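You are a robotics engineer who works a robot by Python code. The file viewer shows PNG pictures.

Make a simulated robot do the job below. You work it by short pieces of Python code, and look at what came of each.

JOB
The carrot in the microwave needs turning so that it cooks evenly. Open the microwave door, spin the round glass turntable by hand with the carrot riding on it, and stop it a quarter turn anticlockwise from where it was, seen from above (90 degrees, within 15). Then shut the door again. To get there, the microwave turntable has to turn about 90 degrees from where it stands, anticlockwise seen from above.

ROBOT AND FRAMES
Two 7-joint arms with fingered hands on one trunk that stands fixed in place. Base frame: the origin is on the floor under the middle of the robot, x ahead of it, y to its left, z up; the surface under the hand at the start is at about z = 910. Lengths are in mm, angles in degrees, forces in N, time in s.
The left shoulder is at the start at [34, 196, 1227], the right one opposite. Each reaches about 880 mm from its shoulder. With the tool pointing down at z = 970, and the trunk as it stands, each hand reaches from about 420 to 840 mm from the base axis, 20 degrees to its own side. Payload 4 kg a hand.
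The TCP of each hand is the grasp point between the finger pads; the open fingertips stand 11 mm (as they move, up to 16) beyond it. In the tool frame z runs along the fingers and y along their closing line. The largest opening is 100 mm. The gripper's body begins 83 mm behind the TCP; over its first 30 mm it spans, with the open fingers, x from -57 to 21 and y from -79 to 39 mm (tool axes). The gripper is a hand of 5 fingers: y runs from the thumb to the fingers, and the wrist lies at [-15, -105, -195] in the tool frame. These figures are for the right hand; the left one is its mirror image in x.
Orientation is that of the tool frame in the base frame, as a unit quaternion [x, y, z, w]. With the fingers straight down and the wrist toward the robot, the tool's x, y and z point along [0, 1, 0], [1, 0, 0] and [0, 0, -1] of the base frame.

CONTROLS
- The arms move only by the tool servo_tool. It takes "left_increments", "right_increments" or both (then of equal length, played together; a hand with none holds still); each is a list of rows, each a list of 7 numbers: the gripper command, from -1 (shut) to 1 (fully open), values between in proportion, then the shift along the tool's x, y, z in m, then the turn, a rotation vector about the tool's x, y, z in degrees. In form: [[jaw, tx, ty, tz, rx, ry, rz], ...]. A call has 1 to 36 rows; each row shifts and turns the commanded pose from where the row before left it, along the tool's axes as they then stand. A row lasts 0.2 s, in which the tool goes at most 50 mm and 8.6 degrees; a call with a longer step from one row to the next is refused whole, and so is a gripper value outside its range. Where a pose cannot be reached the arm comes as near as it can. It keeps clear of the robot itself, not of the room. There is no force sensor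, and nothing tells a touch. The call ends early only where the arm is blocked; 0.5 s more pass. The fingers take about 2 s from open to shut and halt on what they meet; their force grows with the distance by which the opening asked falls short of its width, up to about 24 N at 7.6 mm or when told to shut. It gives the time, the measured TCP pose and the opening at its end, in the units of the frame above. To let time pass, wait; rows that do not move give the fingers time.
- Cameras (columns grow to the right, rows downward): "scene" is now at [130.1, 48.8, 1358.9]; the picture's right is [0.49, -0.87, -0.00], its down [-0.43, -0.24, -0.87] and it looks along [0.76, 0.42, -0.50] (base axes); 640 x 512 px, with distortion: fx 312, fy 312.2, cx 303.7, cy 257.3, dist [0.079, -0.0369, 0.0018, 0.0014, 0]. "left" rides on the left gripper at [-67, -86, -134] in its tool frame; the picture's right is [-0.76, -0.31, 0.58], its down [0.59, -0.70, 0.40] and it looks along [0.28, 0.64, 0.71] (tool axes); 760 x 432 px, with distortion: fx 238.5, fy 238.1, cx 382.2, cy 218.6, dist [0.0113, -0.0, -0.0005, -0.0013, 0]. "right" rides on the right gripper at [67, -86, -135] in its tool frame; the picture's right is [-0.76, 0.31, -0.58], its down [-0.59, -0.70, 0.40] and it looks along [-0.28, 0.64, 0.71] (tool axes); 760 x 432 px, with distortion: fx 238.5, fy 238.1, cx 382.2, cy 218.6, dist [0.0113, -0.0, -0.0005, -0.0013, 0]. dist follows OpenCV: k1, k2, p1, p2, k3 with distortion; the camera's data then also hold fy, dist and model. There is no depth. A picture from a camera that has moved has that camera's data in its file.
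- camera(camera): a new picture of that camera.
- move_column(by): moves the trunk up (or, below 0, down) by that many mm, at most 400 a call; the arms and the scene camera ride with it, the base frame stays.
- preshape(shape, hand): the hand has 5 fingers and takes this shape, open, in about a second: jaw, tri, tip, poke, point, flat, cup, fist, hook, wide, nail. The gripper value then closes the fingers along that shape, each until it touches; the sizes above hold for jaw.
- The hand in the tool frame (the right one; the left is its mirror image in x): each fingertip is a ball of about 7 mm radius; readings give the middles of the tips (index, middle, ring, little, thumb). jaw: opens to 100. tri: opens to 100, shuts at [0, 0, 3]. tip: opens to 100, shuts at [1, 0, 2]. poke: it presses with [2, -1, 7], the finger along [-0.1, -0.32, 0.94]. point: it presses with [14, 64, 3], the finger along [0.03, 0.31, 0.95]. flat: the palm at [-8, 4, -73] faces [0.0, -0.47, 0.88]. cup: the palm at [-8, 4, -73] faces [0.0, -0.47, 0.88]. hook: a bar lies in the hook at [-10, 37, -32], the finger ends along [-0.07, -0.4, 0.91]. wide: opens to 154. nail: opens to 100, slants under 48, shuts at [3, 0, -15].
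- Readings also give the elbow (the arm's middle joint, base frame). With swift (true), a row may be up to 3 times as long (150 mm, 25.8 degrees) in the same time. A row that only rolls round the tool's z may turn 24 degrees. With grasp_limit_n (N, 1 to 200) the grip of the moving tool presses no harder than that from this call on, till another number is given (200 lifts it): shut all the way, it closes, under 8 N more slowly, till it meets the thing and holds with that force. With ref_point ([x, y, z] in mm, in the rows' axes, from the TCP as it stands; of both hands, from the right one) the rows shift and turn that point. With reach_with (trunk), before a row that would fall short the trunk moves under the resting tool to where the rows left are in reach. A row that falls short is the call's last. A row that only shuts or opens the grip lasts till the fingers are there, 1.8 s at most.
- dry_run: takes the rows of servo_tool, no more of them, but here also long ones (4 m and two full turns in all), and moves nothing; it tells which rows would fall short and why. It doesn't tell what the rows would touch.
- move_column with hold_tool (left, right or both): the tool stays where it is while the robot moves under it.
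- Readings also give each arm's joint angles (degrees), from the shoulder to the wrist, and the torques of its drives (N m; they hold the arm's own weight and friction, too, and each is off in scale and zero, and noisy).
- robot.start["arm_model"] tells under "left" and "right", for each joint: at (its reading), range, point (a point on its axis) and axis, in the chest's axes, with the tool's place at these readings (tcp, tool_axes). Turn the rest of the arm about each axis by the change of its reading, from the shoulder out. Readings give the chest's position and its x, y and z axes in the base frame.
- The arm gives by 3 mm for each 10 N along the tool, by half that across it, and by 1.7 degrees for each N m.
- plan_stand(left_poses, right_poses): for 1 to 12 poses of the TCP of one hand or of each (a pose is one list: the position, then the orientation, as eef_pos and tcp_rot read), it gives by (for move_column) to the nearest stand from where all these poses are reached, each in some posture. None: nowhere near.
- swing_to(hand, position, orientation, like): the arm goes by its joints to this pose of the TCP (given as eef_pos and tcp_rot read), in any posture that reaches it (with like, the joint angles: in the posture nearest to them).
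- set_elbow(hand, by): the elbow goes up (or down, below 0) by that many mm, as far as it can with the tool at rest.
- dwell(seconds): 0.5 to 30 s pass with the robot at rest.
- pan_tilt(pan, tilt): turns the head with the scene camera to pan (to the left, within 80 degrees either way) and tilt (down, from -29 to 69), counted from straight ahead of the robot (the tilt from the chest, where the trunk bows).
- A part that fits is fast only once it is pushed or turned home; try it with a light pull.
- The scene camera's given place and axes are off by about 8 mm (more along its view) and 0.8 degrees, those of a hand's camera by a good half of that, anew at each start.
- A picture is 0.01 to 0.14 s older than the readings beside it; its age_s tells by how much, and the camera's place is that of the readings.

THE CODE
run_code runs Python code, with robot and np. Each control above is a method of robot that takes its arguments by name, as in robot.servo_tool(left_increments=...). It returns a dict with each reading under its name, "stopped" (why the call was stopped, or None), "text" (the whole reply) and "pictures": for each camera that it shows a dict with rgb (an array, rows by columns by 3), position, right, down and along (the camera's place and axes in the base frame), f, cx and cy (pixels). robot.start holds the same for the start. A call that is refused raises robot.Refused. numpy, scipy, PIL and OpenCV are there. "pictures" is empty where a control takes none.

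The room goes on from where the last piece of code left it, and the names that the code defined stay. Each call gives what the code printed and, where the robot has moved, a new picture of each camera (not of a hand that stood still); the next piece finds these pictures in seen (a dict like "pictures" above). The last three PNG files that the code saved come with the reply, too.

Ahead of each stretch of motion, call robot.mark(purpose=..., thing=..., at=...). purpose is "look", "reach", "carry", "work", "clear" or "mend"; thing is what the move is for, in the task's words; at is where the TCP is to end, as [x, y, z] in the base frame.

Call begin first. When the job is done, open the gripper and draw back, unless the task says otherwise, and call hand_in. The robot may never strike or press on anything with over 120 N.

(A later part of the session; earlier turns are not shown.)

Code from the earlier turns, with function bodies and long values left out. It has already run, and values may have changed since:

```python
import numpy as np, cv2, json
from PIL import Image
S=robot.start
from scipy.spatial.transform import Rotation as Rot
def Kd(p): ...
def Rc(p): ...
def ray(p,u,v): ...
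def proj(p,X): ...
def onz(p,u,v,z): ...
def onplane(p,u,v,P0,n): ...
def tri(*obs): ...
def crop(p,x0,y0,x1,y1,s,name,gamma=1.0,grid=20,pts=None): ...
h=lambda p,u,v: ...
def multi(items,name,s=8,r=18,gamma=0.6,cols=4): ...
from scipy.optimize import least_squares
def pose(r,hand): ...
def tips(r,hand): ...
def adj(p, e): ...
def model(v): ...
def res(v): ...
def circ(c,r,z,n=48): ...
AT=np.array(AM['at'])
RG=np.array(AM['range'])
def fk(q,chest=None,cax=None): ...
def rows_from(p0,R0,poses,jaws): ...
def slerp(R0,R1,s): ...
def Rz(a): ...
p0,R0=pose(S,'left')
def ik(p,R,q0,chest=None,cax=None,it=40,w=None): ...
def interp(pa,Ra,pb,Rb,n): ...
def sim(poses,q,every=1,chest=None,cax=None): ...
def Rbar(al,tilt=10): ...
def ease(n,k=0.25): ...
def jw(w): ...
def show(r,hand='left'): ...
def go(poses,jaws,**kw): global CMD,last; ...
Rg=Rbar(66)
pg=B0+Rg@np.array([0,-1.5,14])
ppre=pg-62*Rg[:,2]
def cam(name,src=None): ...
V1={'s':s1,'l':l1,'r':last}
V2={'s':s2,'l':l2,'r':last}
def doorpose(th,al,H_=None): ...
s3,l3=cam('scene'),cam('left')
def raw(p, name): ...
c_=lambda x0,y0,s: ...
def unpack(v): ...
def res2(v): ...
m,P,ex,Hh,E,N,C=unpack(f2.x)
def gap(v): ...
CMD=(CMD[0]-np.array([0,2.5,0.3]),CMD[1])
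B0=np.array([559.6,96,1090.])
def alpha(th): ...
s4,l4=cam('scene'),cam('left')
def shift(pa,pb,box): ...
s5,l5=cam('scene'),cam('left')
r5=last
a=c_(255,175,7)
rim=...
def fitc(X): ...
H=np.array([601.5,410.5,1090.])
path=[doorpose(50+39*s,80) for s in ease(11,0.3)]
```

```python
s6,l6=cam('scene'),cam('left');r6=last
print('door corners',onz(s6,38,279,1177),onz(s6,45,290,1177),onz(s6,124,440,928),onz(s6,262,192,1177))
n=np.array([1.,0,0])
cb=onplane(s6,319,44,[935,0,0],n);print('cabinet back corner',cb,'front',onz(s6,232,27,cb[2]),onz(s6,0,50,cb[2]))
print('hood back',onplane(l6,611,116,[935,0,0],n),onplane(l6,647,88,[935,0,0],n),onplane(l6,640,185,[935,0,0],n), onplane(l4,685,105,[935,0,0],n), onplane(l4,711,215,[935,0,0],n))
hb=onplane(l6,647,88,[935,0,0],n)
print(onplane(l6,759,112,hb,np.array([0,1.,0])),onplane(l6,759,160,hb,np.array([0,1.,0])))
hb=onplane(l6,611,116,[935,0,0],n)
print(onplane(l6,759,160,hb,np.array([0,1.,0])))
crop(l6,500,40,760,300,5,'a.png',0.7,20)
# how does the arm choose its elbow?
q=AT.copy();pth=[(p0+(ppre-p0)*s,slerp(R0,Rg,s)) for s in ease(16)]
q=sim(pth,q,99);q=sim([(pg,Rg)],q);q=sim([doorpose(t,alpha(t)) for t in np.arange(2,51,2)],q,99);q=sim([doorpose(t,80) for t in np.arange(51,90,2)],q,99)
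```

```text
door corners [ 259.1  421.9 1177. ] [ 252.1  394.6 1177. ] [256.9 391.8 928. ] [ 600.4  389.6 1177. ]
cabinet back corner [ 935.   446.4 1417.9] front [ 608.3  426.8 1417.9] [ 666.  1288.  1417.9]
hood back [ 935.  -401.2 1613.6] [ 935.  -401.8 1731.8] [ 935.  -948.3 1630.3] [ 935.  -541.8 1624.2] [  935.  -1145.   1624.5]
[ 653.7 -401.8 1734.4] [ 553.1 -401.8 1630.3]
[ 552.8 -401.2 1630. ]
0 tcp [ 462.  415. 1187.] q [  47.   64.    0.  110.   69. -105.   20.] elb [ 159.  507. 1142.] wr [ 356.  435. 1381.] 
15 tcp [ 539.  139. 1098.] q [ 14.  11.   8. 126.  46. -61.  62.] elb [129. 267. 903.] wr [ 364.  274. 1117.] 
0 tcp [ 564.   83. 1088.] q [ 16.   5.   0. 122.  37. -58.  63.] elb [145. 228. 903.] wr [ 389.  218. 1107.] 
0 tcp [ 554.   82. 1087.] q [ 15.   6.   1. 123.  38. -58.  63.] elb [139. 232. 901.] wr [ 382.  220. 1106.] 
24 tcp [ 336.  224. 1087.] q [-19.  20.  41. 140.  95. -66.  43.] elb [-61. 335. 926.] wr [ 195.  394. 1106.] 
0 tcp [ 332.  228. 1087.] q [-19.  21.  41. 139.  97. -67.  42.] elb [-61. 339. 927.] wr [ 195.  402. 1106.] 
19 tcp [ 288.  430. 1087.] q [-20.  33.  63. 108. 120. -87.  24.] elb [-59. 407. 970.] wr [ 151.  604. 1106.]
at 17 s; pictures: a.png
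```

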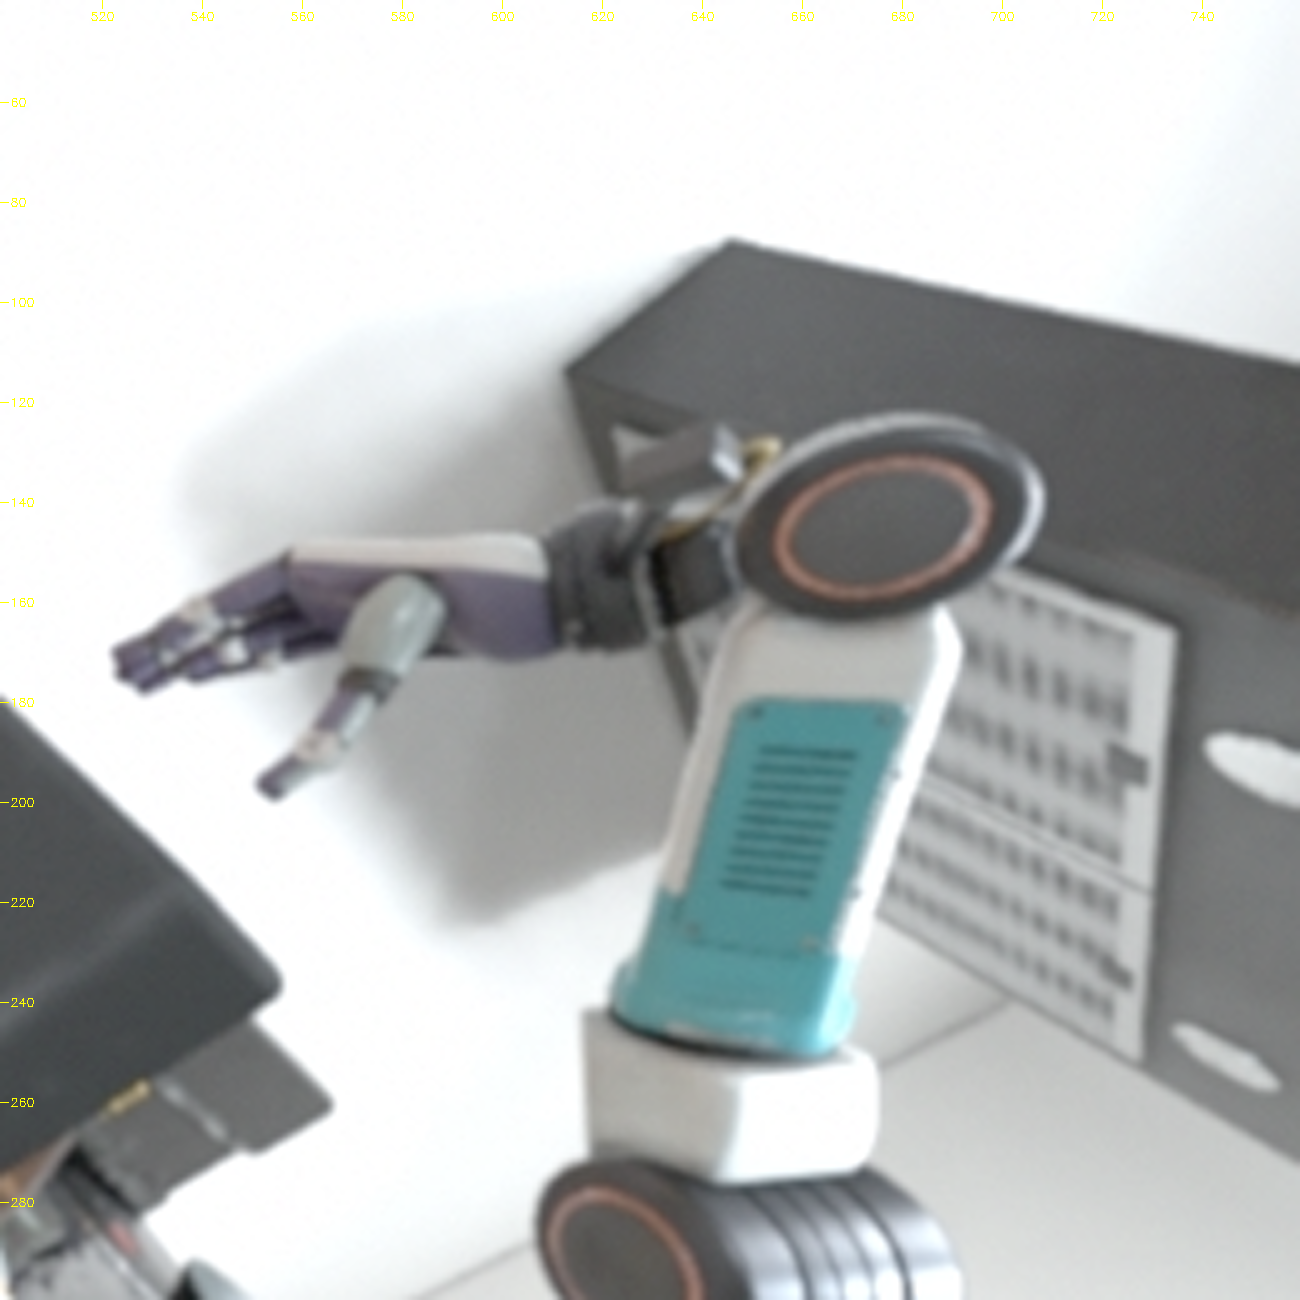

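```python
def Rdown(yaw,pitch,roll=0):
    # tool z pitched `pitch` below horizontal, heading yaw (left +)
    a=np.radians(pitch);z=np.array([np.cos(a),0,-np.sin(a)]);x=np.array([0,1.,0])
    return Rz(yaw)@Rot.from_euler('x',roll,degrees=True).as_matrix()@np.c_[x,np.cross(z,x),z]
def dbox(X,lo,hi):
    d=np.maximum(np.array(lo)-X,X-np.array(hi));return np.linalg.norm(np.maximum(d,0),axis=-1)+np.minimum(d.max(-1),0)
def dcyl(X,c,r,z0,z1):
    d=np.c_[np.linalg.norm(X[:,:2]-c,axis=1)-r,np.maximum(z0-X[:,2],X[:,2]-z1)];return np.linalg.norm(np.maximum(d,0),axis=1)+np.minimum(d.max(1),0)
def world(X,th):
    Y=(X-H*[1,1,0])@Rz(th).T
    return {'door':dbox(Y,[-2,-342,927],[26,2,1177]),'handle':dcyl(Y,np.array([-42,-315]),8,967,1137),
     'mw':np.min([dbox(X,[632,-42,1152],[930,412,1180]),dbox(X,[632,390,920],[930,412,1180]),dbox(X,[632,-42,920],[930,81,1180]),dbox(X,[600,-42,920],[640,69,1180]),dbox(X,[632,-42,920],[930,412,949])],0),
     'bottle':np.minimum(dcyl(X,np.array([497,52.6]),32,910,1060),dcyl(X,np.array([497,52.6]),20,910,1147)),
     'counter':dbox(X,[283,-1000,0],[935,1500,910]),'cab':dbox(X,[590,420,1415],[935,1500,2200])}
HANDS=np.array([[0,0,0,10],[-8,20,-35,16],[20,15,-30,20],[42,15,-35,18],[0,-25,-30,18],[-5,-35,-70,22],[-5,22,-72,18],[20,22,-72,18],[42,18,-72,18],[15,-15,-100,38],[35,-15,-95,24],[15,-50,-125,38],[15,-75,-155,38],[-67,-86,-134,27],[-40,-88,-150,18]],float)
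def spheres(p,R,pts,hs=None):
    hs=HANDS if hs is None else hs
    sp=[np.c_[p+hs[:,:3]@R.T,hs[:,3]]]
    sp.append(np.array([np.r_[pts[5]+(pts[3]-pts[5])*s,48+12*s] for s in np.linspace(0,1,8)]))
    sp.append(np.array([np.r_[pts[3]+(pts[1]-pts[3])*s,60] for s in np.linspace(0,1,6)[1:]]))
    return np.vstack(sp)
def clear(p,R,pts,th=89,hs=None,skip=0):
    sp=spheres(p,R,pts,hs)[skip:];return {k:(int((d-sp[:,3]).min()),int((d-sp[:,3]).argmin())+skip) for k,d in world(sp[:,:3],th).items()}
def swivel(pts):
    a=pts[5]-pts[1];a/=np.linalg.norm(a);e=pts[3]-pts[1];e-=a*(e@a);dn=np.array([0,0,-1.]);dn-=a*(dn@a);dn/=np.linalg.norm(dn)
    return np.degrees(np.arctan2(np.cross(dn,e)@a,dn@e))
def ik_sw(p,R,q0,sw,chest):
    def rs(q):
        pp,RR,pts,_=fk(q,chest);return np.r_[(pp-p),300*Rot.from_matrix(R@RR.T).as_rotvec(),swivel(pts)-sw]
    s=least_squares(rs,np.clip(q0,RG[:,0]+1,RG[:,1]-1),bounds=(RG[:,0],RG[:,1]));return s.x,np.abs(s.fun).max()
for nm,rr in (('start',S),('pre',V1['r']),('grasp',V2['r']),('50',r5),('89',r6)): print(nm,'swivel',round(swivel(fk(rr['left_joint angles'])[2])))
TC=np.array([768.4,235.5,960.])
def onplate(phi,r=95,dz=0): return TC+np.array([r*np.cos(np.radians(phi)),r*np.sin(np.radians(phi)),dz])
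for up in (0,120,180,220):
    ch=np.array([14,0,1228.+up])
    for phi,yaw in ((132,15),(222,0)):
        R=Rdown(yaw,70);p=onplate(phi)-R@[-2,-1,7]
        for sw in (10,30,50,70):
            q,e=ik_sw(p,R,[30,20,0,70,10,-50,10],sw,ch);pts=fk(q,ch)[2];c=clear(p,R,pts,skip=1)
            print(up,phi,sw,np.round(q),'elb',np.round(pts[3]),'e',round(e,1),{k:c[k] for k in('door','mw','bottle','counter')})
```

```text
start swivel 44
pre swivel 20
grasp swivel 14
50 swivel 44
89 swivel 44
0 132 10 [ 38.  12.   0.  86.  -1. -66.  13.] elb [254. 268. 973.] e 0.0 {'door': (47, 10), 'mw': (19, 4), 'bottle': (128, 13), 'counter': (8, 22)}
0 132 30 [ 40.  25. -16.  86.   7. -65.  28.] elb [249. 334. 996.] e 0.0 {'door': (-13, 22), 'mw': (19, 4), 'bottle': (128, 13), 'counter': (32, 22)}
0 132 50 [ 47.  37. -34.  86.  14. -63.  44.] elb [ 250.  389. 1040.] e 0.0 {'door': (-52, 21), 'mw': (19, 4), 'bottle': (128, 13), 'counter': (58, 4)}
0 132 70 [ 59.  46. -58.  86.  21. -59.  59.] elb [ 257.  425. 1100.] e 0.0 {'door': (-60, 21), 'mw': (19, 4), 'bottle': (128, 13), 'counter': (58, 4)}
0 222 10 [ 37.   6.  -8.  90.   3. -67.   9.] elb [253. 230. 964.] e 0.0 {'door': (89, 22), 'mw': (19, 4), 'bottle': (31, 13), 'counter': (1, 22)}
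0 222 30 [ 41.  19. -24.  90.  10. -65.  25.] elb [260. 298. 988.] e 0.0 {'door': (20, 22), 'mw': (19, 4), 'bottle': (31, 13), 'counter': (21, 22)}
0 222 50 [ 49.  31. -42.  90.  17. -62.  40.] elb [ 271.  355. 1034.] e 0.0 {'door': (-35, 22), 'mw': (19, 4), 'bottle': (31, 13), 'counter': (58, 4)}
0 222 70 [ 63.  39. -64.  90.  22. -57.  56.] elb [ 286.  391. 1096.] e 0.0 {'door': (-72, 22), 'mw': (19, 4), 'bottle': (31, 13), 'counter': (58, 4)}
120 132 10 [ 32.  10.   0.  74.  -4. -48.  16.] elb [ 225.  258. 1068.] e 0.0 {'door': (47, 10), 'mw': (19, 4), 'bottle': (128, 13), 'counter': (58, 4)}
120 132 30 [ 34.  22. -17.  74.   0. -49.  33.] elb [ 224.  316. 1087.] e 0.0 {'door': (9, 21), 'mw': (19, 4), 'bottle': (128, 13), 'counter': (58, 4)}
120 132 50 [ 39.  32. -36.  74.   5. -48.  49.] elb [ 233.  364. 1122.] e 0.0 {'door': (-31, 21), 'mw': (19, 4), 'bottle': (128, 13), 'counter': (58, 4)}
120 132 70 [ 50.  40. -58.  74.   9. -47.  66.] elb [ 249.  398. 1170.] e 0.0 {'door': (-60, 21), 'mw': (19, 4), 'bottle': (128, 13), 'counter': (58, 4)}
120 222 10 [ 30.   6.  -9.  79.   1. -49.  10.] elb [ 220.  226. 1059.] e 0.0 {'door': (98, 22), 'mw': (19, 4), 'bottle': (31, 13), 'counter': (58, 4)}
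120 222 30 [ 34.  17. -25.  79.   4. -48.  27.] elb [ 230.  286. 1079.] e 0.0 {'door': (37, 22), 'mw': (19, 4), 'bottle': (31, 13), 'counter': (58, 4)}
120 222 50 [ 42.  27. -44.  79.   8. -47.  45.] elb [ 248.  335. 1116.] e 0.0 {'door': (-14, 22), 'mw': (19, 4), 'bottle': (31, 13), 'counter': (58, 4)}
120 222 70 [ 53.  34. -66.  79.  10. -45.  63.] elb [ 272.  367. 1167.] e 0.0 {'door': (-47, 22), 'mw': (19, 4), 'bottle': (31, 13), 'counter': (58, 4)}
180 132 10 [ 31.  10.  -0.  65.  -7. -38.  18.] elb [ 222.  254. 1125.] e 0.0 {'door': (47, 10), 'mw': (19, 4), 'bottle': (128, 13), 'counter': (58, 4)}
180 132 30 [ 33.  20. -18.  65.  -4. -39.  36.] elb [ 223.  303. 1140.] e 0.0 {'door': (20, 21), 'mw': (19, 4), 'bottle': (128, 13), 'counter': (58, 4)}
180 132 50 [ 38.  29. -37.  65.  -1. -39.  54.] elb [ 233.  346. 1169.] e 0.0 {'door': (-17, 22), 'mw': (19, 4), 'bottle': (128, 13), 'counter': (58, 4)}
180 132 70 [ 47.  36. -59.  65.   2. -39.  71.] elb [ 251.  375. 1209.] e 0.0 {'door': (-32, 21), 'mw': (19, 4), 'bottle': (128, 13), 'counter': (58, 4)}
180 222 10 [ 29.   5.  -9.  69.  -0. -39.  11.] elb [ 214.  222. 1115.] e 0.0 {'door': (103, 21), 'mw': (19, 4), 'bottle': (31, 13), 'counter': (58, 4)}
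180 222 30 [ 33.  16. -27.  69.   1. -39.  30.] elb [ 225.  275. 1132.] e 0.0 {'door': (49, 22), 'mw': (19, 4), 'bottle': (31, 13), 'counter': (58, 4)}
180 222 50 [ 40.  24. -46.  69.   2. -38.  49.] elb [ 244.  318. 1163.] e 0.0 {'door': (3, 22), 'mw': (19, 4), 'bottle': (31, 13), 'counter': (58, 4)}
180 222 70 [ 50.  30. -67.  69.   3. -38.  68.] elb [ 269.  346. 1205.] e 0.0 {'door': (-16, 22), 'mw': (19, 4), 'bottle': (31, 13), 'counter': (58, 4)}
220 132 10 [ 32.   9.  -1.  56.  -9. -30.  21.] elb [ 227.  250. 1167.] e 0.0 {'door': (47, 10), 'mw': (19, 4), 'bottle': (128, 13), 'counter': (58, 4)}
220 132 30 [ 34.  18. -19.  56.  -8. -32.  40.] elb [ 228.  293. 1180.] e 0.0 {'door': (29, 21), 'mw': (19, 4), 'bottle': (128, 13), 'counter': (58, 4)}
220 132 50 [ 38.  26. -39.  56.  -5. -33.  58.] elb [ 238.  329. 1204.] e 0.0 {'door': (0, 21), 'mw': (19, 4), 'bottle': (128, 13), 'counter': (58, 4)}
220 132 70 [ 46.  32. -60.  56.  -3. -34.  75.] elb [ 255.  354. 1236.] e 0.0 {'door': (-3, 20), 'mw': (19, 4), 'bottle': (128, 13), 'counter': (58, 4)}
220 222 10 [ 30.   5.  -9.  61.  -2. -31.  12.] elb [ 217.  218. 1156.] e 0.0 {'door': (106, 22), 'mw': (19, 4), 'bottle': (31, 13), 'counter': (58, 4)}
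220 222 30 [ 33.  14. -27.  61.  -2. -32.  32.] elb [ 227.  264. 1170.] e 0.0 {'door': (58, 22), 'mw': (19, 4), 'bottle': (31, 13), 'counter': (58, 4)}
220 222 50 [ 39.  22. -47.  61.  -2. -32.  52.] elb [ 245.  302. 1197.] e 0.0 {'door': (20, 22), 'mw': (19, 4), 'bottle': (31, 13), 'counter': (58, 4)}
220 222 70 [ 48.  27. -68.  61.  -2. -32.  72.] elb [ 269.  326. 1232.] e 0.0 {'door': (16, 22), 'mw': (19, 4), 'bottle': (31, 13), 'counter': (58, 4)}
at 17 s; pictures: none, as the robot has not moved
```

```python
pa,Ra=CMD
pb=pa-45*Ra[:,2]
robot.mark(purpose='clear',thing='microwave door handle',at=list(map(float,pb)))
path=[(pa,Ra)]+[(pa+(pb-pa)*s,Ra) for s in ease(4,0.4)]
r=go(path,[jw(38)]*5)
r=robot.camera(camera='scene');s7=cam('scene',r['pictures'])
print('door corners',onz(s7,38,279,1177),shift(s6,s7,(20,260,120,360)))
Image.fromarray(s7['rgb']).save('a.png')
```

```text
rows 5 max step 15.384615384615403 0.0
t 19.4 stopped None tcp [281.3, 474.8, 1095.7] w 36.3 
 q [-25.7, 40.0, 64.6, 98.4, 127.3, -86.4, 18.4] 
 tau [1.17, 14.67, 6.32, 4.19, 0.89, 0.47, -0.07] elbow [-71.5, 437.3, 1005.0] chest [13.0, -0.1, 1228.7]
 err [1.  0.9 0.8] [-0.1 -0.3  0.2]
door corners [ 259.  422. 1177.] [0.03, -0.07]
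at 19 s; pictures: scene, left, a.png
```

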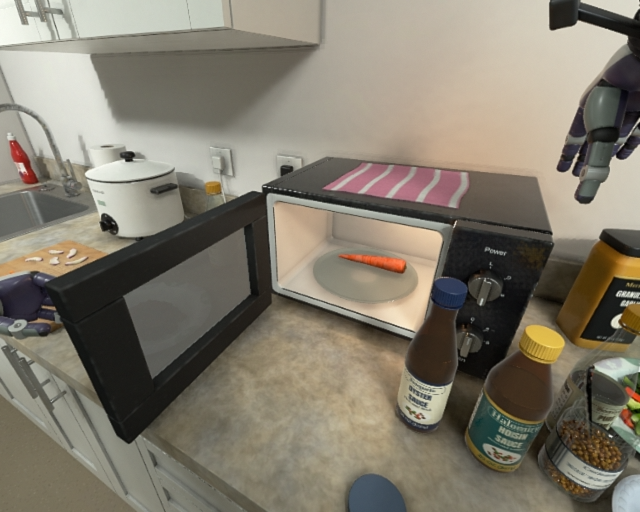

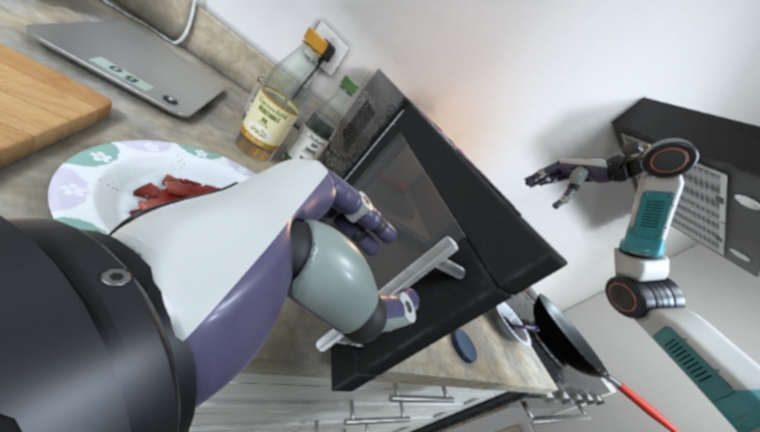

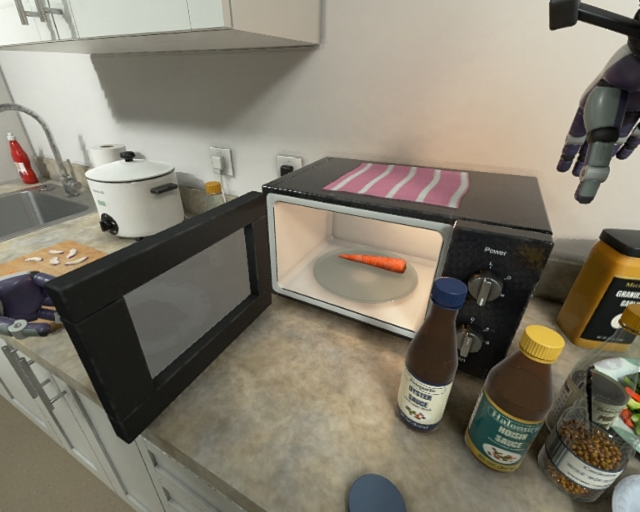

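```python
robot.mark(purpose='reach',thing='microwave turntable',at=list(map(float,onplate(132))))
r=robot.move_column(by=200);show(r);print(r['chest axes'],r['right_eef_pos'],r['right_elbow'])
r=robot.preshape(shape='poke',hand='left');show(r);last=r
print(r['left_fingertips'],r['left_tcp_rot'],Rot.from_matrix(CMD[1]).as_quat().round(3).tolist())
```

```text
t 22.4 stopped None tcp [280.6, 475.8, 1293.3] w 36.3 
 q [-16.5, 37.1, 64.6, 97.4, 118.8, -93.4, 23.4] 
 tau [2.51, 15.77, 5.39, 5.3, 0.93, 0.6, -0.01] elbow [-43.6, 423.1, 1178.0] chest [1.5, 0.8, 1427.4]
[[1.0, 0.0, -0.0036], [0.0, 1.0, -0.0003], [0.0036, 0.0003, 1.0]] [622.5, -42.0, 1451.2] [366.7, -213.9, 1415.6]
t 24.0 stopped None tcp [279.7, 475.0, 1293.6] w 0.0 
 q [-16.5, 37.1, 64.8, 97.6, 118.8, -93.4, 23.5] 
 tau [2.31, 15.07, 4.96, 4.68, 0.85, 0.55, -0.09] elbow [-41.9, 422.3, 1178.9] chest [1.3, 0.6, 1427.5]
[[-3.3, 5.7, 0.8], [10.0, -8.3, -23.8], [24.5, -15.1, -36.5], [37.9, -12.0, -38.9], [-12.1, 1.2, -34.6]] [0.492, 0.586, -0.412, 0.495] [0.492, 0.587, -0.413, 0.492]
at 24 s; pictures: scene, right, left
```

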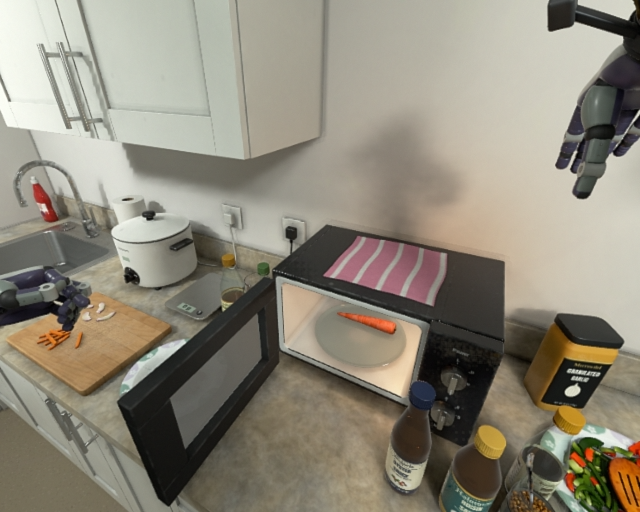

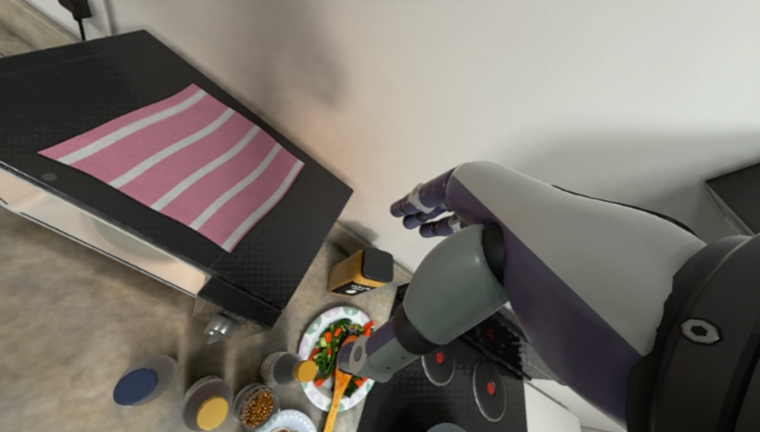

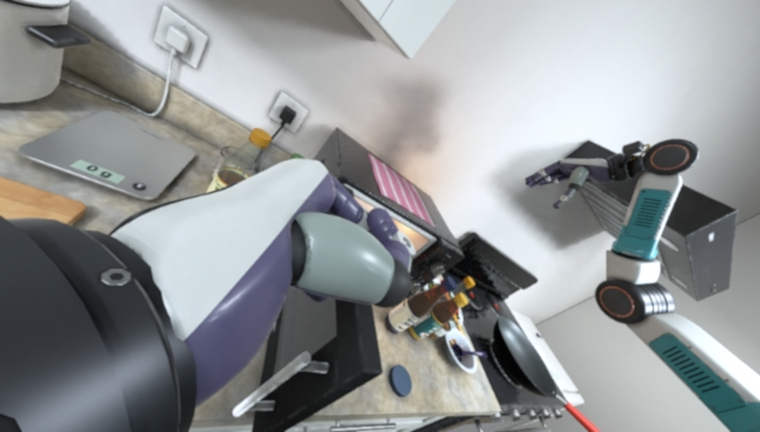

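```python
r=robot.camera(camera='scene');print({k:v for k,v in r.items() if k not in('pictures',)})
s8=cam('scene',r['pictures']);l8=cam('left');r8=cam('right')
pts=np.vstack([circ(TC,121,960,36),[P['tFL'],P['tFR'],P['bFR'],P['bFL'],[632,391,1154],[632,80,1154],[632,391,948],[632,80,948],[800,315,965]]])
crop(s8,265,255,445,410,8,'a.png',1.0,10,pts)
crop(s8,0,250,110,345,10,'b.png',0.6,10,tips(last,'left'))
crop(l8,280,150,460,320,6,'c.png',0.7,10,tips(last,'left'))
```

```text
{'stopped': None, 'text': 'taken', 'taken': ''}
at 24 s; pictures: a.png, b.png, c.png
```

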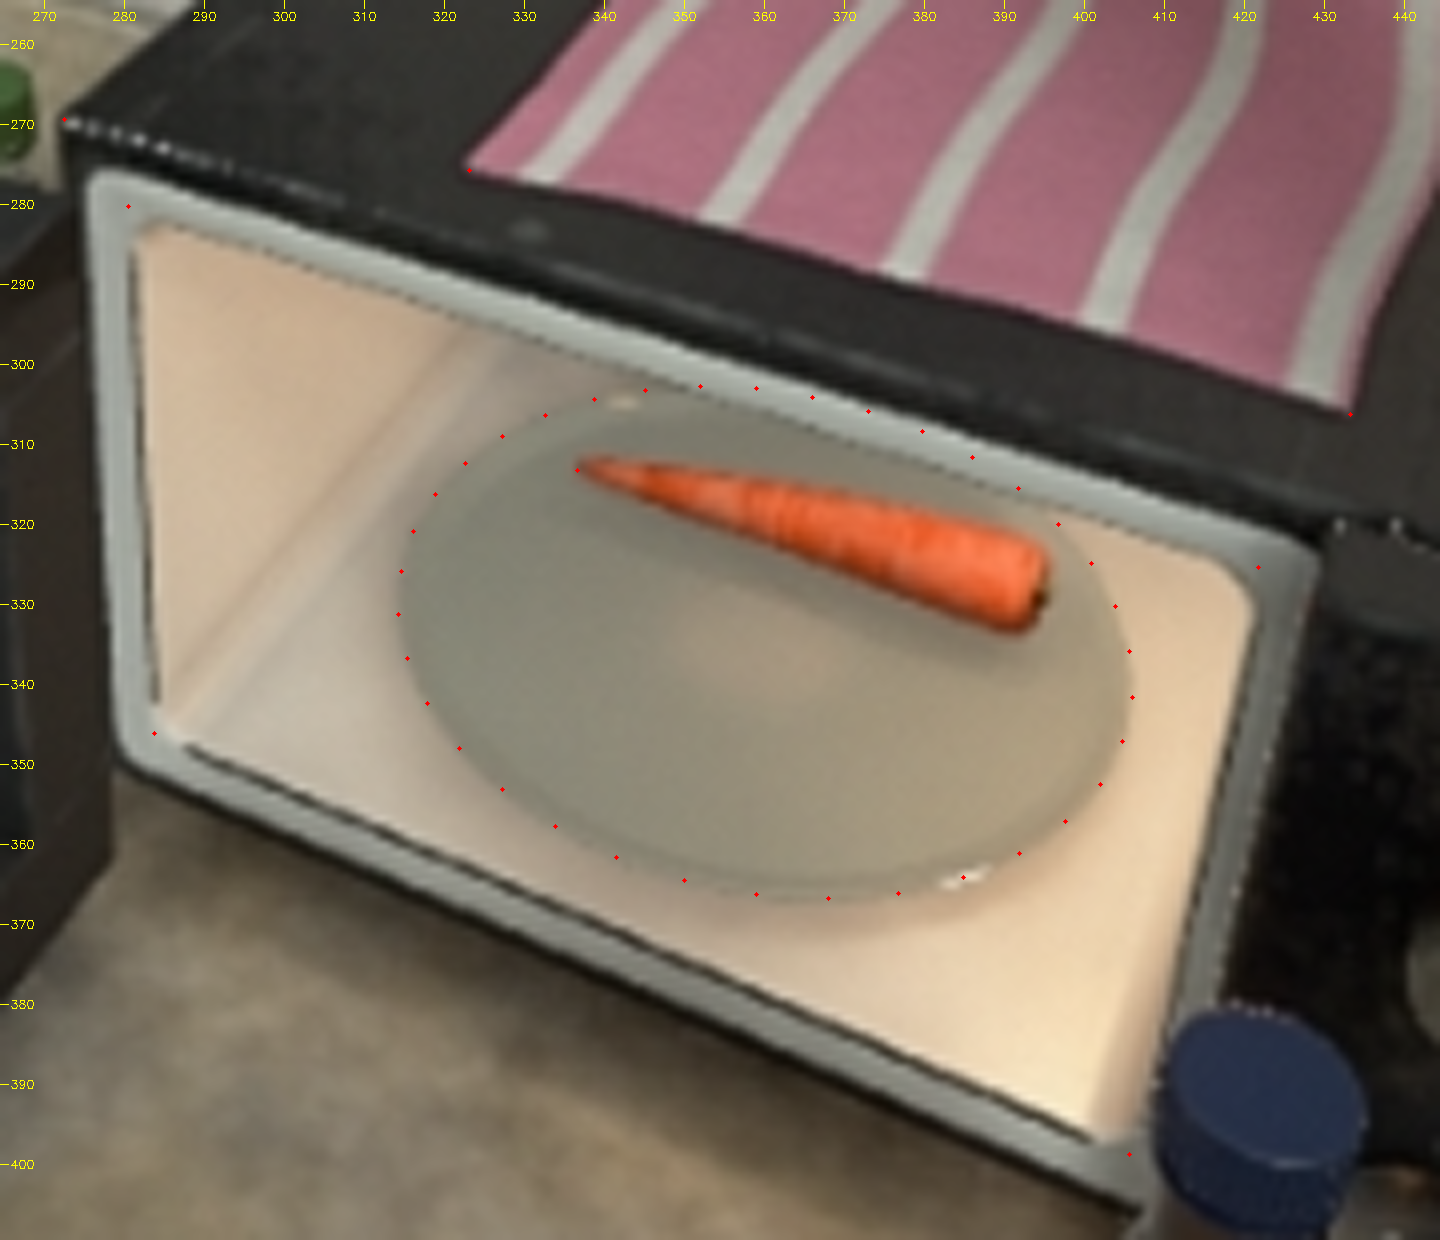

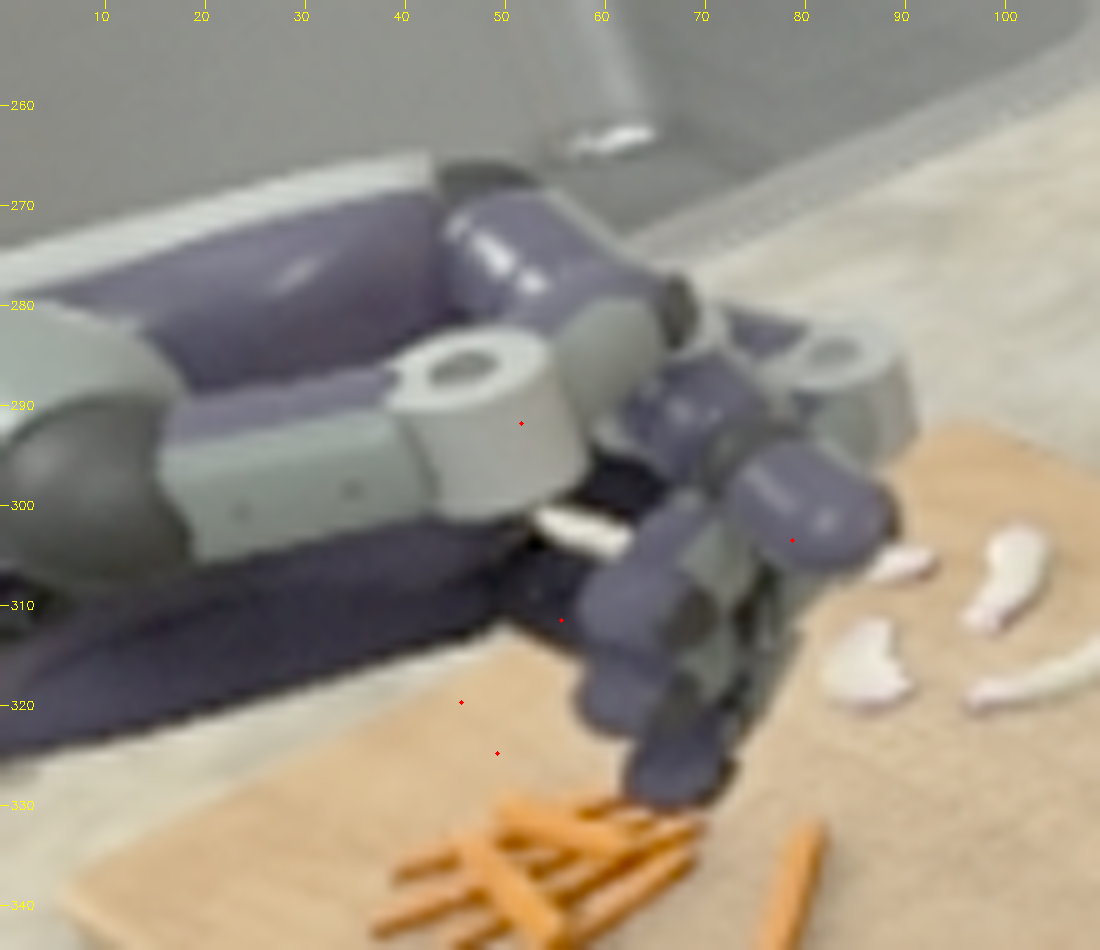

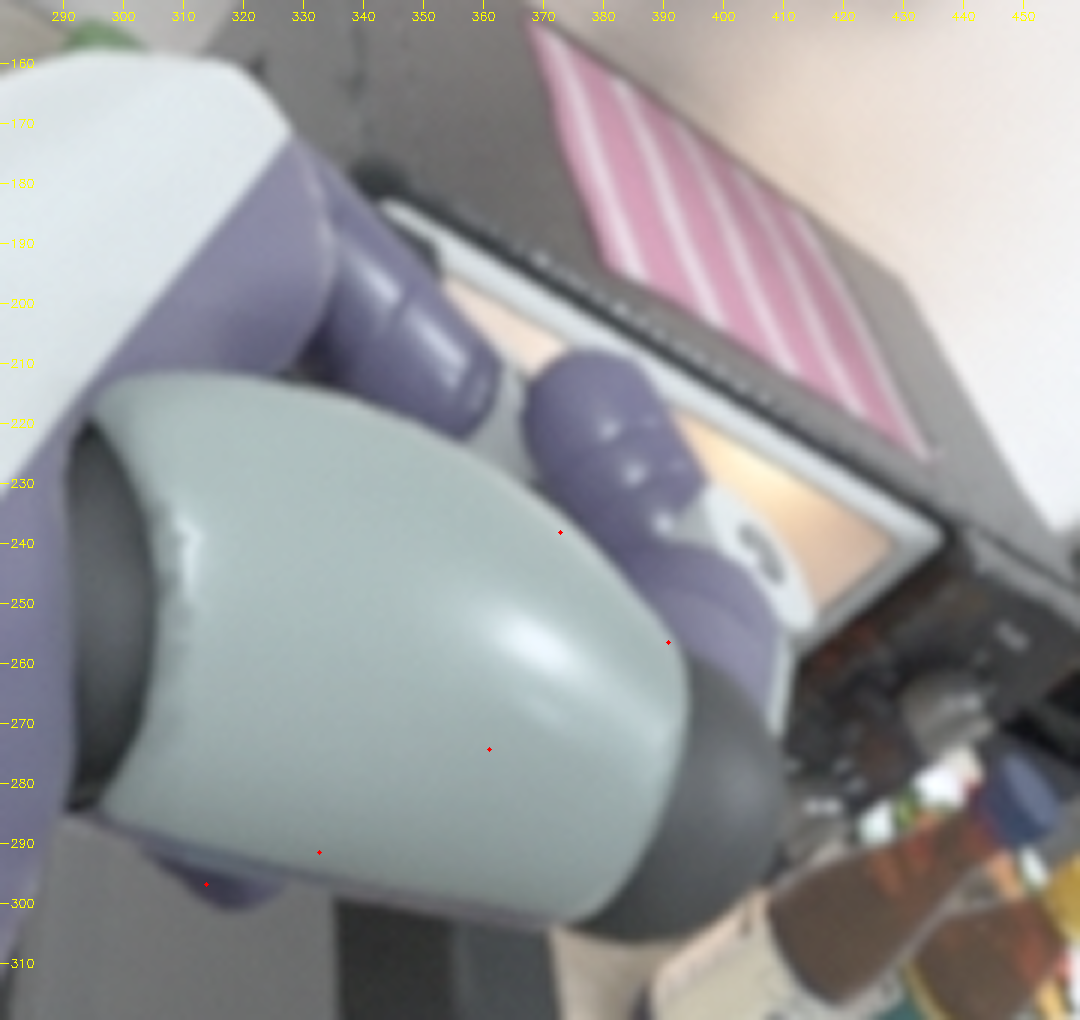

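```python
pp,RR=pose(last,'left');a=c_(0,250,10)
def intool(p,uv,x): return RR.T@(onplane(p,*uv,pp+RR[:,0]*x,RR[:,0])-pp)
for n,q,x in [('index tip',(825,510),-3),('index DIP',(735,455),-5),('index MCP',(490,215),-10),('mid PIP',(850,385),11),('mid tip',(635,610),10),('ring tip',(625,685),25),('little tip',(675,760),38),('thumb IP',(480,425),-14),('thumb tip',(640,330),-14)]:
    print(n,intool(s8,a(*q),x))
a8=c_(265,255,8);a5_=c_(255,175,7)
print('carrot tip',tri((s8,*a8(577,467)),(s5,*a5_(582,568))),'stem',tri((s8,*a8(1042,598)),(s5,*a5_(1055,645))))
print('opening TR',tri((s8,*a8(1240,580)),(s5,*a5_(1300,410))),'TL',tri((s8,*a8(145,232)),(s5,*a5_(148,195))))
rim8=[a8(*q) for q in [(398,610),(415,530),(470,460),(560,410),(1090,560),(1125,640),(1131,710),(1100,790),(1020,855),(920,892),(800,903),(680,882),(560,830),(460,748),(412,675)]]
for z in (954,957,960,963,966): print(z,fitc(np.array([onz(s8,*q,z) for q in rim8])),fitc(np.array([onz(s5,*q,z) for q in rim]))[:2])
```

```text
index tip [-3.  11.8 -1. ]
index DIP [ -5.   13.2 -16.7]
index MCP [-10.   31.4 -78.2]
mid PIP [ 11.   42.2 -34.4]
mid tip [ 10.   -3.1 -18.2]
ring tip [ 25.   -4.1 -23.2]
little tip [ 38.   -3.4 -19.6]
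thumb IP [-14.   -2.6 -36. ]
thumb tip [-14.   19.4 -36.8]
carrot tip (array([805.5, 317.6, 961.4]), array([0., 0.])) stem (array([793.1, 148.6, 984.2]), array([0.6, 0.6]))
opening TR (array([ 631.1,   83.1, 1149.5]), array([0., 0.])) TL (array([ 630.1,  383. , 1149.1]), array([1.2, 1.2]))
954 (array([774.1, 237.2]), np.float64(122.36532875206392), np.float64(0.45121641702194426)) (array([777.8, 238.3]), np.float64(123.16743731446533))
957 (array([770.9, 236.2]), np.float64(121.75513142644357), np.float64(0.4489663429711343)) (array([773.1, 236.9]), np.float64(122.2489966125238))
960 (array([767.7, 235.3]), np.float64(121.14493410082387), np.float64(0.446716268920332)) (array([768.4, 235.5]), np.float64(121.33055591058397))
963 (array([764.6, 234.4]), np.float64(120.53473677520306), np.float64(0.44446619486951805)) (array([763.8, 234.1]), np.float64(120.41211520864056))
966 (array([761.4, 233.5]), np.float64(119.92453944957984), np.float64(0.4422161208187135)) (array([759.1, 232.7]), np.float64(119.49367450669948))
at 24 s; pictures: none, as the robot has not moved
```

```python
TC=np.array([767.,235.2,961.])
CH=np.array([1.4,0.5,1427.5]);CAX=np.array([[1.0,0.0,-0.0036],[0.0,1.0,-0.0003],[0.0036,0.0003,1.0]])
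S_=S;_fk=fk
def fk(q,chest=None,cax=None): return _fk(q,CH if chest is None else chest,CAX if cax is None else cax)
def bez(Ps,s):
    Ps=[np.array(x,float) for x in Ps]
    while len(Ps)>1: Ps=[a+(b-a)*s for a,b in zip(Ps[:-1],Ps[1:])]
    return Ps[0]
def retime(fn,mm=32,deg=6.5,k=0.2,N=200):
    ss=np.linspace(0,1,N);ps=[fn(s) for s in ss]
    c=np.r_[0,np.cumsum([max(np.linalg.norm(b[0]-a[0])/mm,np.degrees(Rot.from_matrix(a[1].T@b[1]).magnitude())/deg,1e-6) for a,b in zip(ps[:-1],ps[1:])])]
    n=int(np.ceil(c[-1]/(1-0.72*k)));return [fn(np.interp(e*c[-1],c,ss)) for e in ease(n,k)]
def check(path,q0,th=90,sws=(None,25,45),skip=0,hs=None,every=2):
    qs={sw:np.array(q0,float) for sw in sws}
    for i,(p,R) in enumerate(path):
        t=th[i] if not np.isscalar(th) else th
        out=[]
        for sw in sws:
            q,e=ik(p,R,qs[sw]) if sw is None else ik_sw(p,R,qs[sw],sw,CH);qs[sw]=q;pts=fk(q)[2];c=clear(p,R,pts,t,hs,skip);k=min(c,key=lambda k:c[k][0])
            out.append(f"{'sw%d'%swivel(pts)} {k}{c[k]} door{c['door']}"+(' ERR' if e>(2e-3 if sw is None else 1) else ''))
        if i%every==0 or i==len(path)-1: print(i,np.round(p),np.round(qs[sws[0]]),' | '.join(out))
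pa=np.array([280.2,475.2,1293.8]);Ra=CMD[1];CMD=(pa,Ra)
TIP=np.array([-3,5,1.])
Rs=Rdown(20,70);pc=onplate(133,95,7)-Rs@TIP
pe=pc+Rz(20)@np.array([-110,0,70.])
print(pc,pe)
fn=lambda s:(bez([pa,[380,400,1310],[440,240,1240],pe],s),slerp(Ra,Rs,s))
path=retime(fn);print(len(path))
check(path,last['left_joint angles'])
print(robot.dry_run(left_increments=rows_from(pa,Ra,path,-1))['text'])
```

```text
[696.4 305.8 967.2] [ 593.1  268.2 1037.2]
19
0 [ 286.  470. 1295.] [-16.  37.  64.  99. 117. -92.  23.] sw31 door(114, 3) door(114, 3) | sw25 door(114, 3) door(114, 3) | sw44 door(114, 3) door(114, 3)
2 [ 315.  444. 1296.] [-16.  38.  61. 107. 110. -87.  25.] sw32 door(104, 3) door(104, 3) | sw25 door(104, 3) door(104, 3) | sw44 door(104, 3) door(104, 3)
4 [ 355.  401. 1287.] [-16.  39.  54. 118.  97. -78.  29.] sw36 door(85, 3) door(85, 3) | sw25 door(85, 3) door(85, 3) | sw45 door(85, 3) door(85, 3)
6 [ 393.  357. 1266.] [-16.  42.  43. 127.  80. -70.  36.] sw41 door(66, 3) door(66, 3) | sw24 door(66, 3) door(66, 3) | sw45 door(66, 3) door(66, 3)
8 [ 431.  320. 1235.] [-11.  46.  27. 132.  58. -67.  46.] sw47 door(46, 3) door(46, 3) | sw24 door(46, 3) door(46, 3) | sw44 door(46, 3) door(46, 3)
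10 [ 468.  291. 1195.] [ -2.  47.   8. 131.  37. -68.  53.] sw49 door(33, 3) door(33, 3) | sw24 door(33, 3) door(33, 3) | sw44 door(33, 3) door(33, 3)
12 [ 506.  273. 1150.] [  7.  42.  -8. 125.  19. -70.  54.] sw46 door(30, 18) door(30, 18) | sw24 door(38, 18) door(38, 18) | sw44 door(29, 18) door(29, 18)
14 [ 544.  265. 1102.] [ 12.  36. -18. 115.   5. -69.  53.] sw42 door(10, 19) door(10, 19) | sw24 door(44, 19) door(44, 19) | sw44 door(7, 19) door(7, 19)
16 [ 578.  266. 1057.] [ 17.  31. -23. 104.  -5. -65.  52.] sw40 door(17, 20) door(17, 20) | sw25 mw(41, 6) door(54, 19) | sw44 door(7, 20) door(7, 20)
18 [ 593.  268. 1037.] [ 18.  29. -25.  98.  -9. -63.  53.] sw39 door(20, 20) door(20, 20) | sw25 mw(38, 6) door(56, 20) | sw45 door(7, 20) door(7, 20)
every row is in reach
left fingertips at the last pose, as now bent (base frame): [[600.0, 267.0, 1040.0], [575.0, 271.0, 1059.0], [560.0, 281.0, 1068.0], [558.0, 294.0, 1071.0], [587.0, 252.0, 1072.0]]
at 24 s; pictures: scene
```

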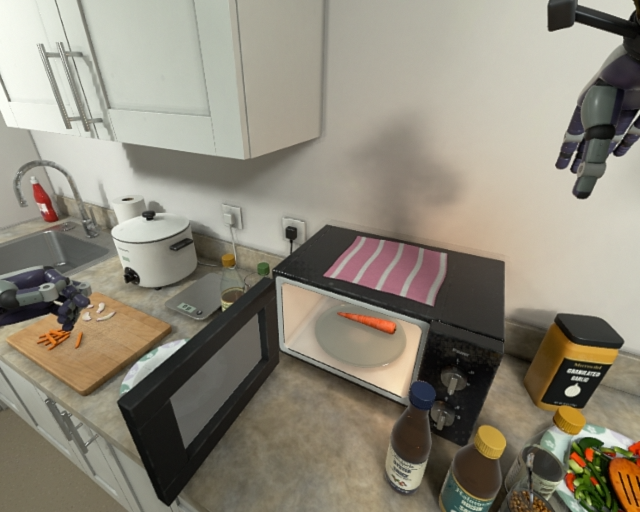

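```python
Rs=Rdown(30,70);pc=onplate(135,95,7)-Rs@TIP
pe=pc+Rz(22)@np.array([-110,0,70.])
print(pc,pe)
fn=lambda s:(bez([pa,[380,400,1300],[450,235,1240],pe],s),slerp(Ra,Rs,s))
path=retime(fn);print(len(path))
check(path+interp(pe,Rs,pc,Rs,4),last['left_joint angles'],sws=(None,55,70),skip=1,every=2)
```

```text
[694.  302.5 967.2] [ 592.   261.2 1037.2]
19
0 [ 286.  471. 1294.] [-17.  37.  64.  99. 117. -92.  24.] sw31 door(114, 3) door(114, 3) | sw55 door(114, 3) door(114, 3) | sw69 door(114, 3) door(114, 3)
2 [ 314.  445. 1293.] [-17.  38.  61. 107. 110. -86.  26.] sw33 door(102, 3) door(102, 3) | sw54 door(102, 3) door(102, 3) | sw70 door(102, 3) door(102, 3)
4 [ 354.  403. 1284.] [-18.  39.  55. 119.  95. -77.  31.] sw37 door(81, 3) door(81, 3) | sw54 door(81, 3) door(81, 3) | sw69 door(81, 3) door(81, 3)
6 [ 393.  359. 1264.] [-17.  43.  43. 129.  76. -70.  42.] sw42 door(62, 3) door(62, 3) | sw54 door(62, 3) door(62, 3) | sw69 door(62, 3) door(62, 3)
8 [ 431.  320. 1234.] [-12.  48.  26. 134.  53. -68.  55.] sw49 door(45, 3) door(45, 3) | sw55 door(45, 3) door(45, 3) | sw70 door(45, 3) door(45, 3)
10 [ 469.  289. 1196.] [  1.  49.   3. 133.  31. -73.  64.] sw51 door(36, 3) door(36, 3) | sw54 door(36, 3) door(36, 3) | sw70 door(36, 3) door(36, 3)
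12 [ 507.  269. 1152.] [ 11.  43. -14. 126.  13. -78.  65.] sw47 door(29, 19) door(29, 19) | sw54 door(35, 19) door(35, 19) | sw70 door(48, 3) door(48, 3)
14 [ 544.  260. 1103.] [ 17.  36. -25. 115.  -1. -78.  64.] sw44 door(14, 20) door(14, 20) | sw54 door(5, 20) door(5, 20) | sw70 door(24, 20) door(24, 20)
16 [ 577.  259. 1058.] [ 21.  31. -31. 103. -11. -75.  65.] sw42 door(20, 20) door(20, 20) | sw54 door(-4, 20) door(-4, 20) | sw70 door(1, 20) door(1, 20)
18 [ 592.  261. 1037.] [ 23.  28. -33.  96. -15. -73.  65.] sw41 door(24, 21) door(24, 21) | sw54 door(-7, 21) door(-7, 21) | sw69 door(-7, 21) door(-7, 21)
20 [ 643.  282. 1002.] [ 29.  25. -34.  79. -15. -62.  67.] sw41 door(18, 21) door(18, 21) | sw54 door(-7, 21) door(-7, 21) | sw70 door(-10, 21) door(-10, 21)
22 [694. 302. 967.] [ 37.  20. -35.  57. -17. -49.  69.] sw41 mw(19, 4) door(29, 22) | sw55 door(10, 22) door(10, 22) | sw70 door(9, 22) door(9, 22)
at 24 s; pictures: none, as the robot has not moved
```

```python
Rs=Rdown(25,70);pc=onplate(135,95,7)-Rs@TIP
pe=pc+Rz(22)@np.array([-110,0,70.])
full=lambda s:(bez([pa,[380,400,1300],[450,235,1240],pe],s),slerp(Ra,Rs,s))
SM=0.66
path=retime(lambda s:full(s*SM),mm=36,deg=7.2)
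print(path[-1][0])
r=go(path,-1);print(r['left_fingertips'],'swivel',swivel(fk(r['left_joint angles'])[2]))
```

```text
[ 468.1  289.9 1197.6]
rows 10 max step 34.45519451539455 6.893769357931519
t 26.5 stopped None tcp [468.4, 289.1, 1199.8] w 0.0 
 q [-0.6, 44.9, 7.5, 132.1, 34.9, -71.6, 55.7] 
 tau [8.15, 9.27, 5.24, 4.18, -0.53, 0.94, -0.05] elbow [48.9, 439.4, 1188.3] chest [1.6, -1.4, 1428.1]
 err [ 0.3 -0.8  2.2] [ 0.  -0.3  0.2]
[[-3.0, 1.1, -0.2], [8.5, -11.0, -31.5], [22.4, -14.9, -41.1], [35.4, -16.3, -48.2], [-6.0, -2.7, -39.2]] swivel 46.674138932040044
at 27 s; pictures: scene, left
```

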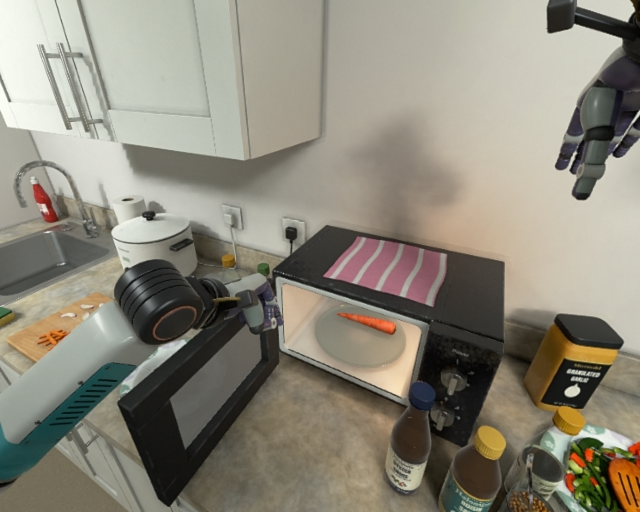

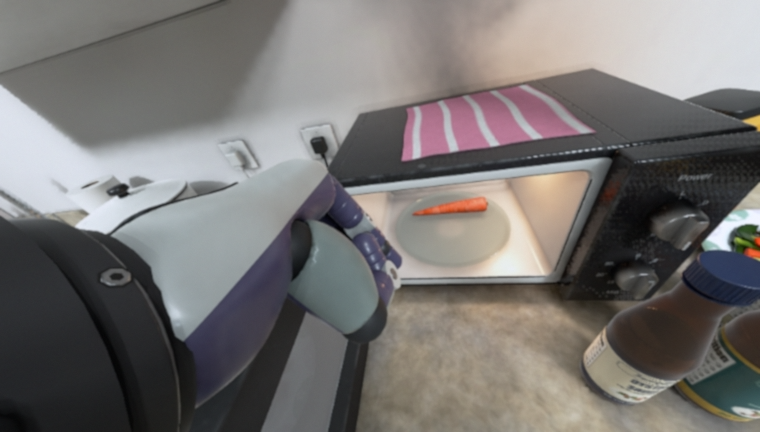

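```python
l9=cam('left')
r=robot.set_elbow(hand='left',by=-60);show(r);print('swivel',swivel(fk(r['left_joint angles'])[2]))
p1,R1=CMD
path=retime(lambda s:full(SM+s*(1-SM)),mm=30,deg=6)
check(path,r['left_joint angles'],sws=(None,35,42),skip=1,every=2)
```

```text
t 27.6 stopped None tcp [468.0, 287.5, 1199.3] w 0.0 
 q [4.2, 25.5, 15.5, 132.1, 31.4, -83.2, 37.6] 
 tau [9.2, 7.55, 3.59, 5.29, -0.3, 0.85, 0.05] elbow [72.5, 350.9, 1124.4] chest [1.8, -0.1, 1428.2]
swivel 24.17094611216185
0 [ 475.  285. 1190.] [  5.  25.  13. 131.  27. -83.  38.] sw24 door(36, 3) door(36, 3) | sw34 door(36, 3) door(36, 3) | sw42 door(36, 3) door(36, 3)
2 [ 507.  269. 1152.] [  7.  23.   2. 126.  12. -79.  38.] sw23 door(46, 19) door(46, 19) | sw34 door(31, 19) door(31, 19) | sw42 door(28, 19) door(28, 19)
4 [ 539.  261. 1110.] [ 10.  20.  -6. 117.  -1. -74.  39.] sw22 door(55, 19) door(55, 19) | sw34 door(28, 19) door(28, 19) | sw41 door(16, 19) door(16, 19)
6 [ 570.  259. 1068.] [ 13.  17. -11. 106. -12. -69.  41.] sw21 mw(46, 6) door(65, 3) | sw34 door(34, 20) door(34, 20) | sw42 door(17, 20) door(17, 20)
8 [ 592.  262. 1037.] [ 15.  15. -13.  98. -19. -64.  43.] sw20 mw(39, 6) door(65, 3) | sw35 door(38, 20) door(38, 20) | sw41 door(21, 20) door(21, 20)
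at 28 s; pictures: scene
```

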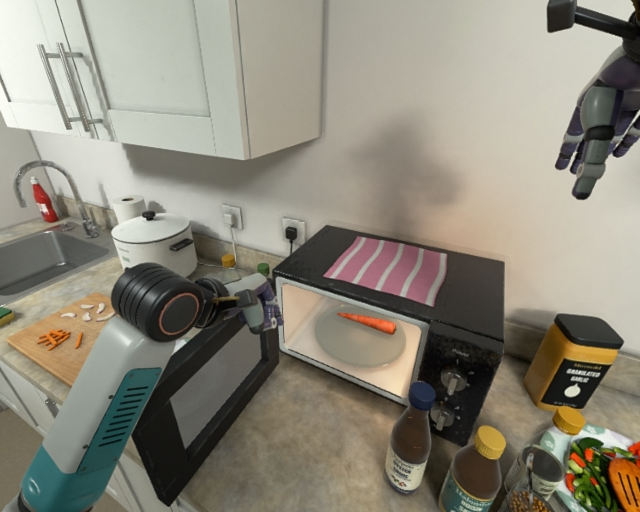

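```python
pts=np.vstack([circ(TC,121,961,36),[P['tFL'],P['tFR'],P['bFR'],[805,317.6,961.4],[793,148.6,984]]])
crop(l9,370,150,540,290,8,'a.png',1.0,10,pts)
```

```text
at 28 s; pictures: a.png
```

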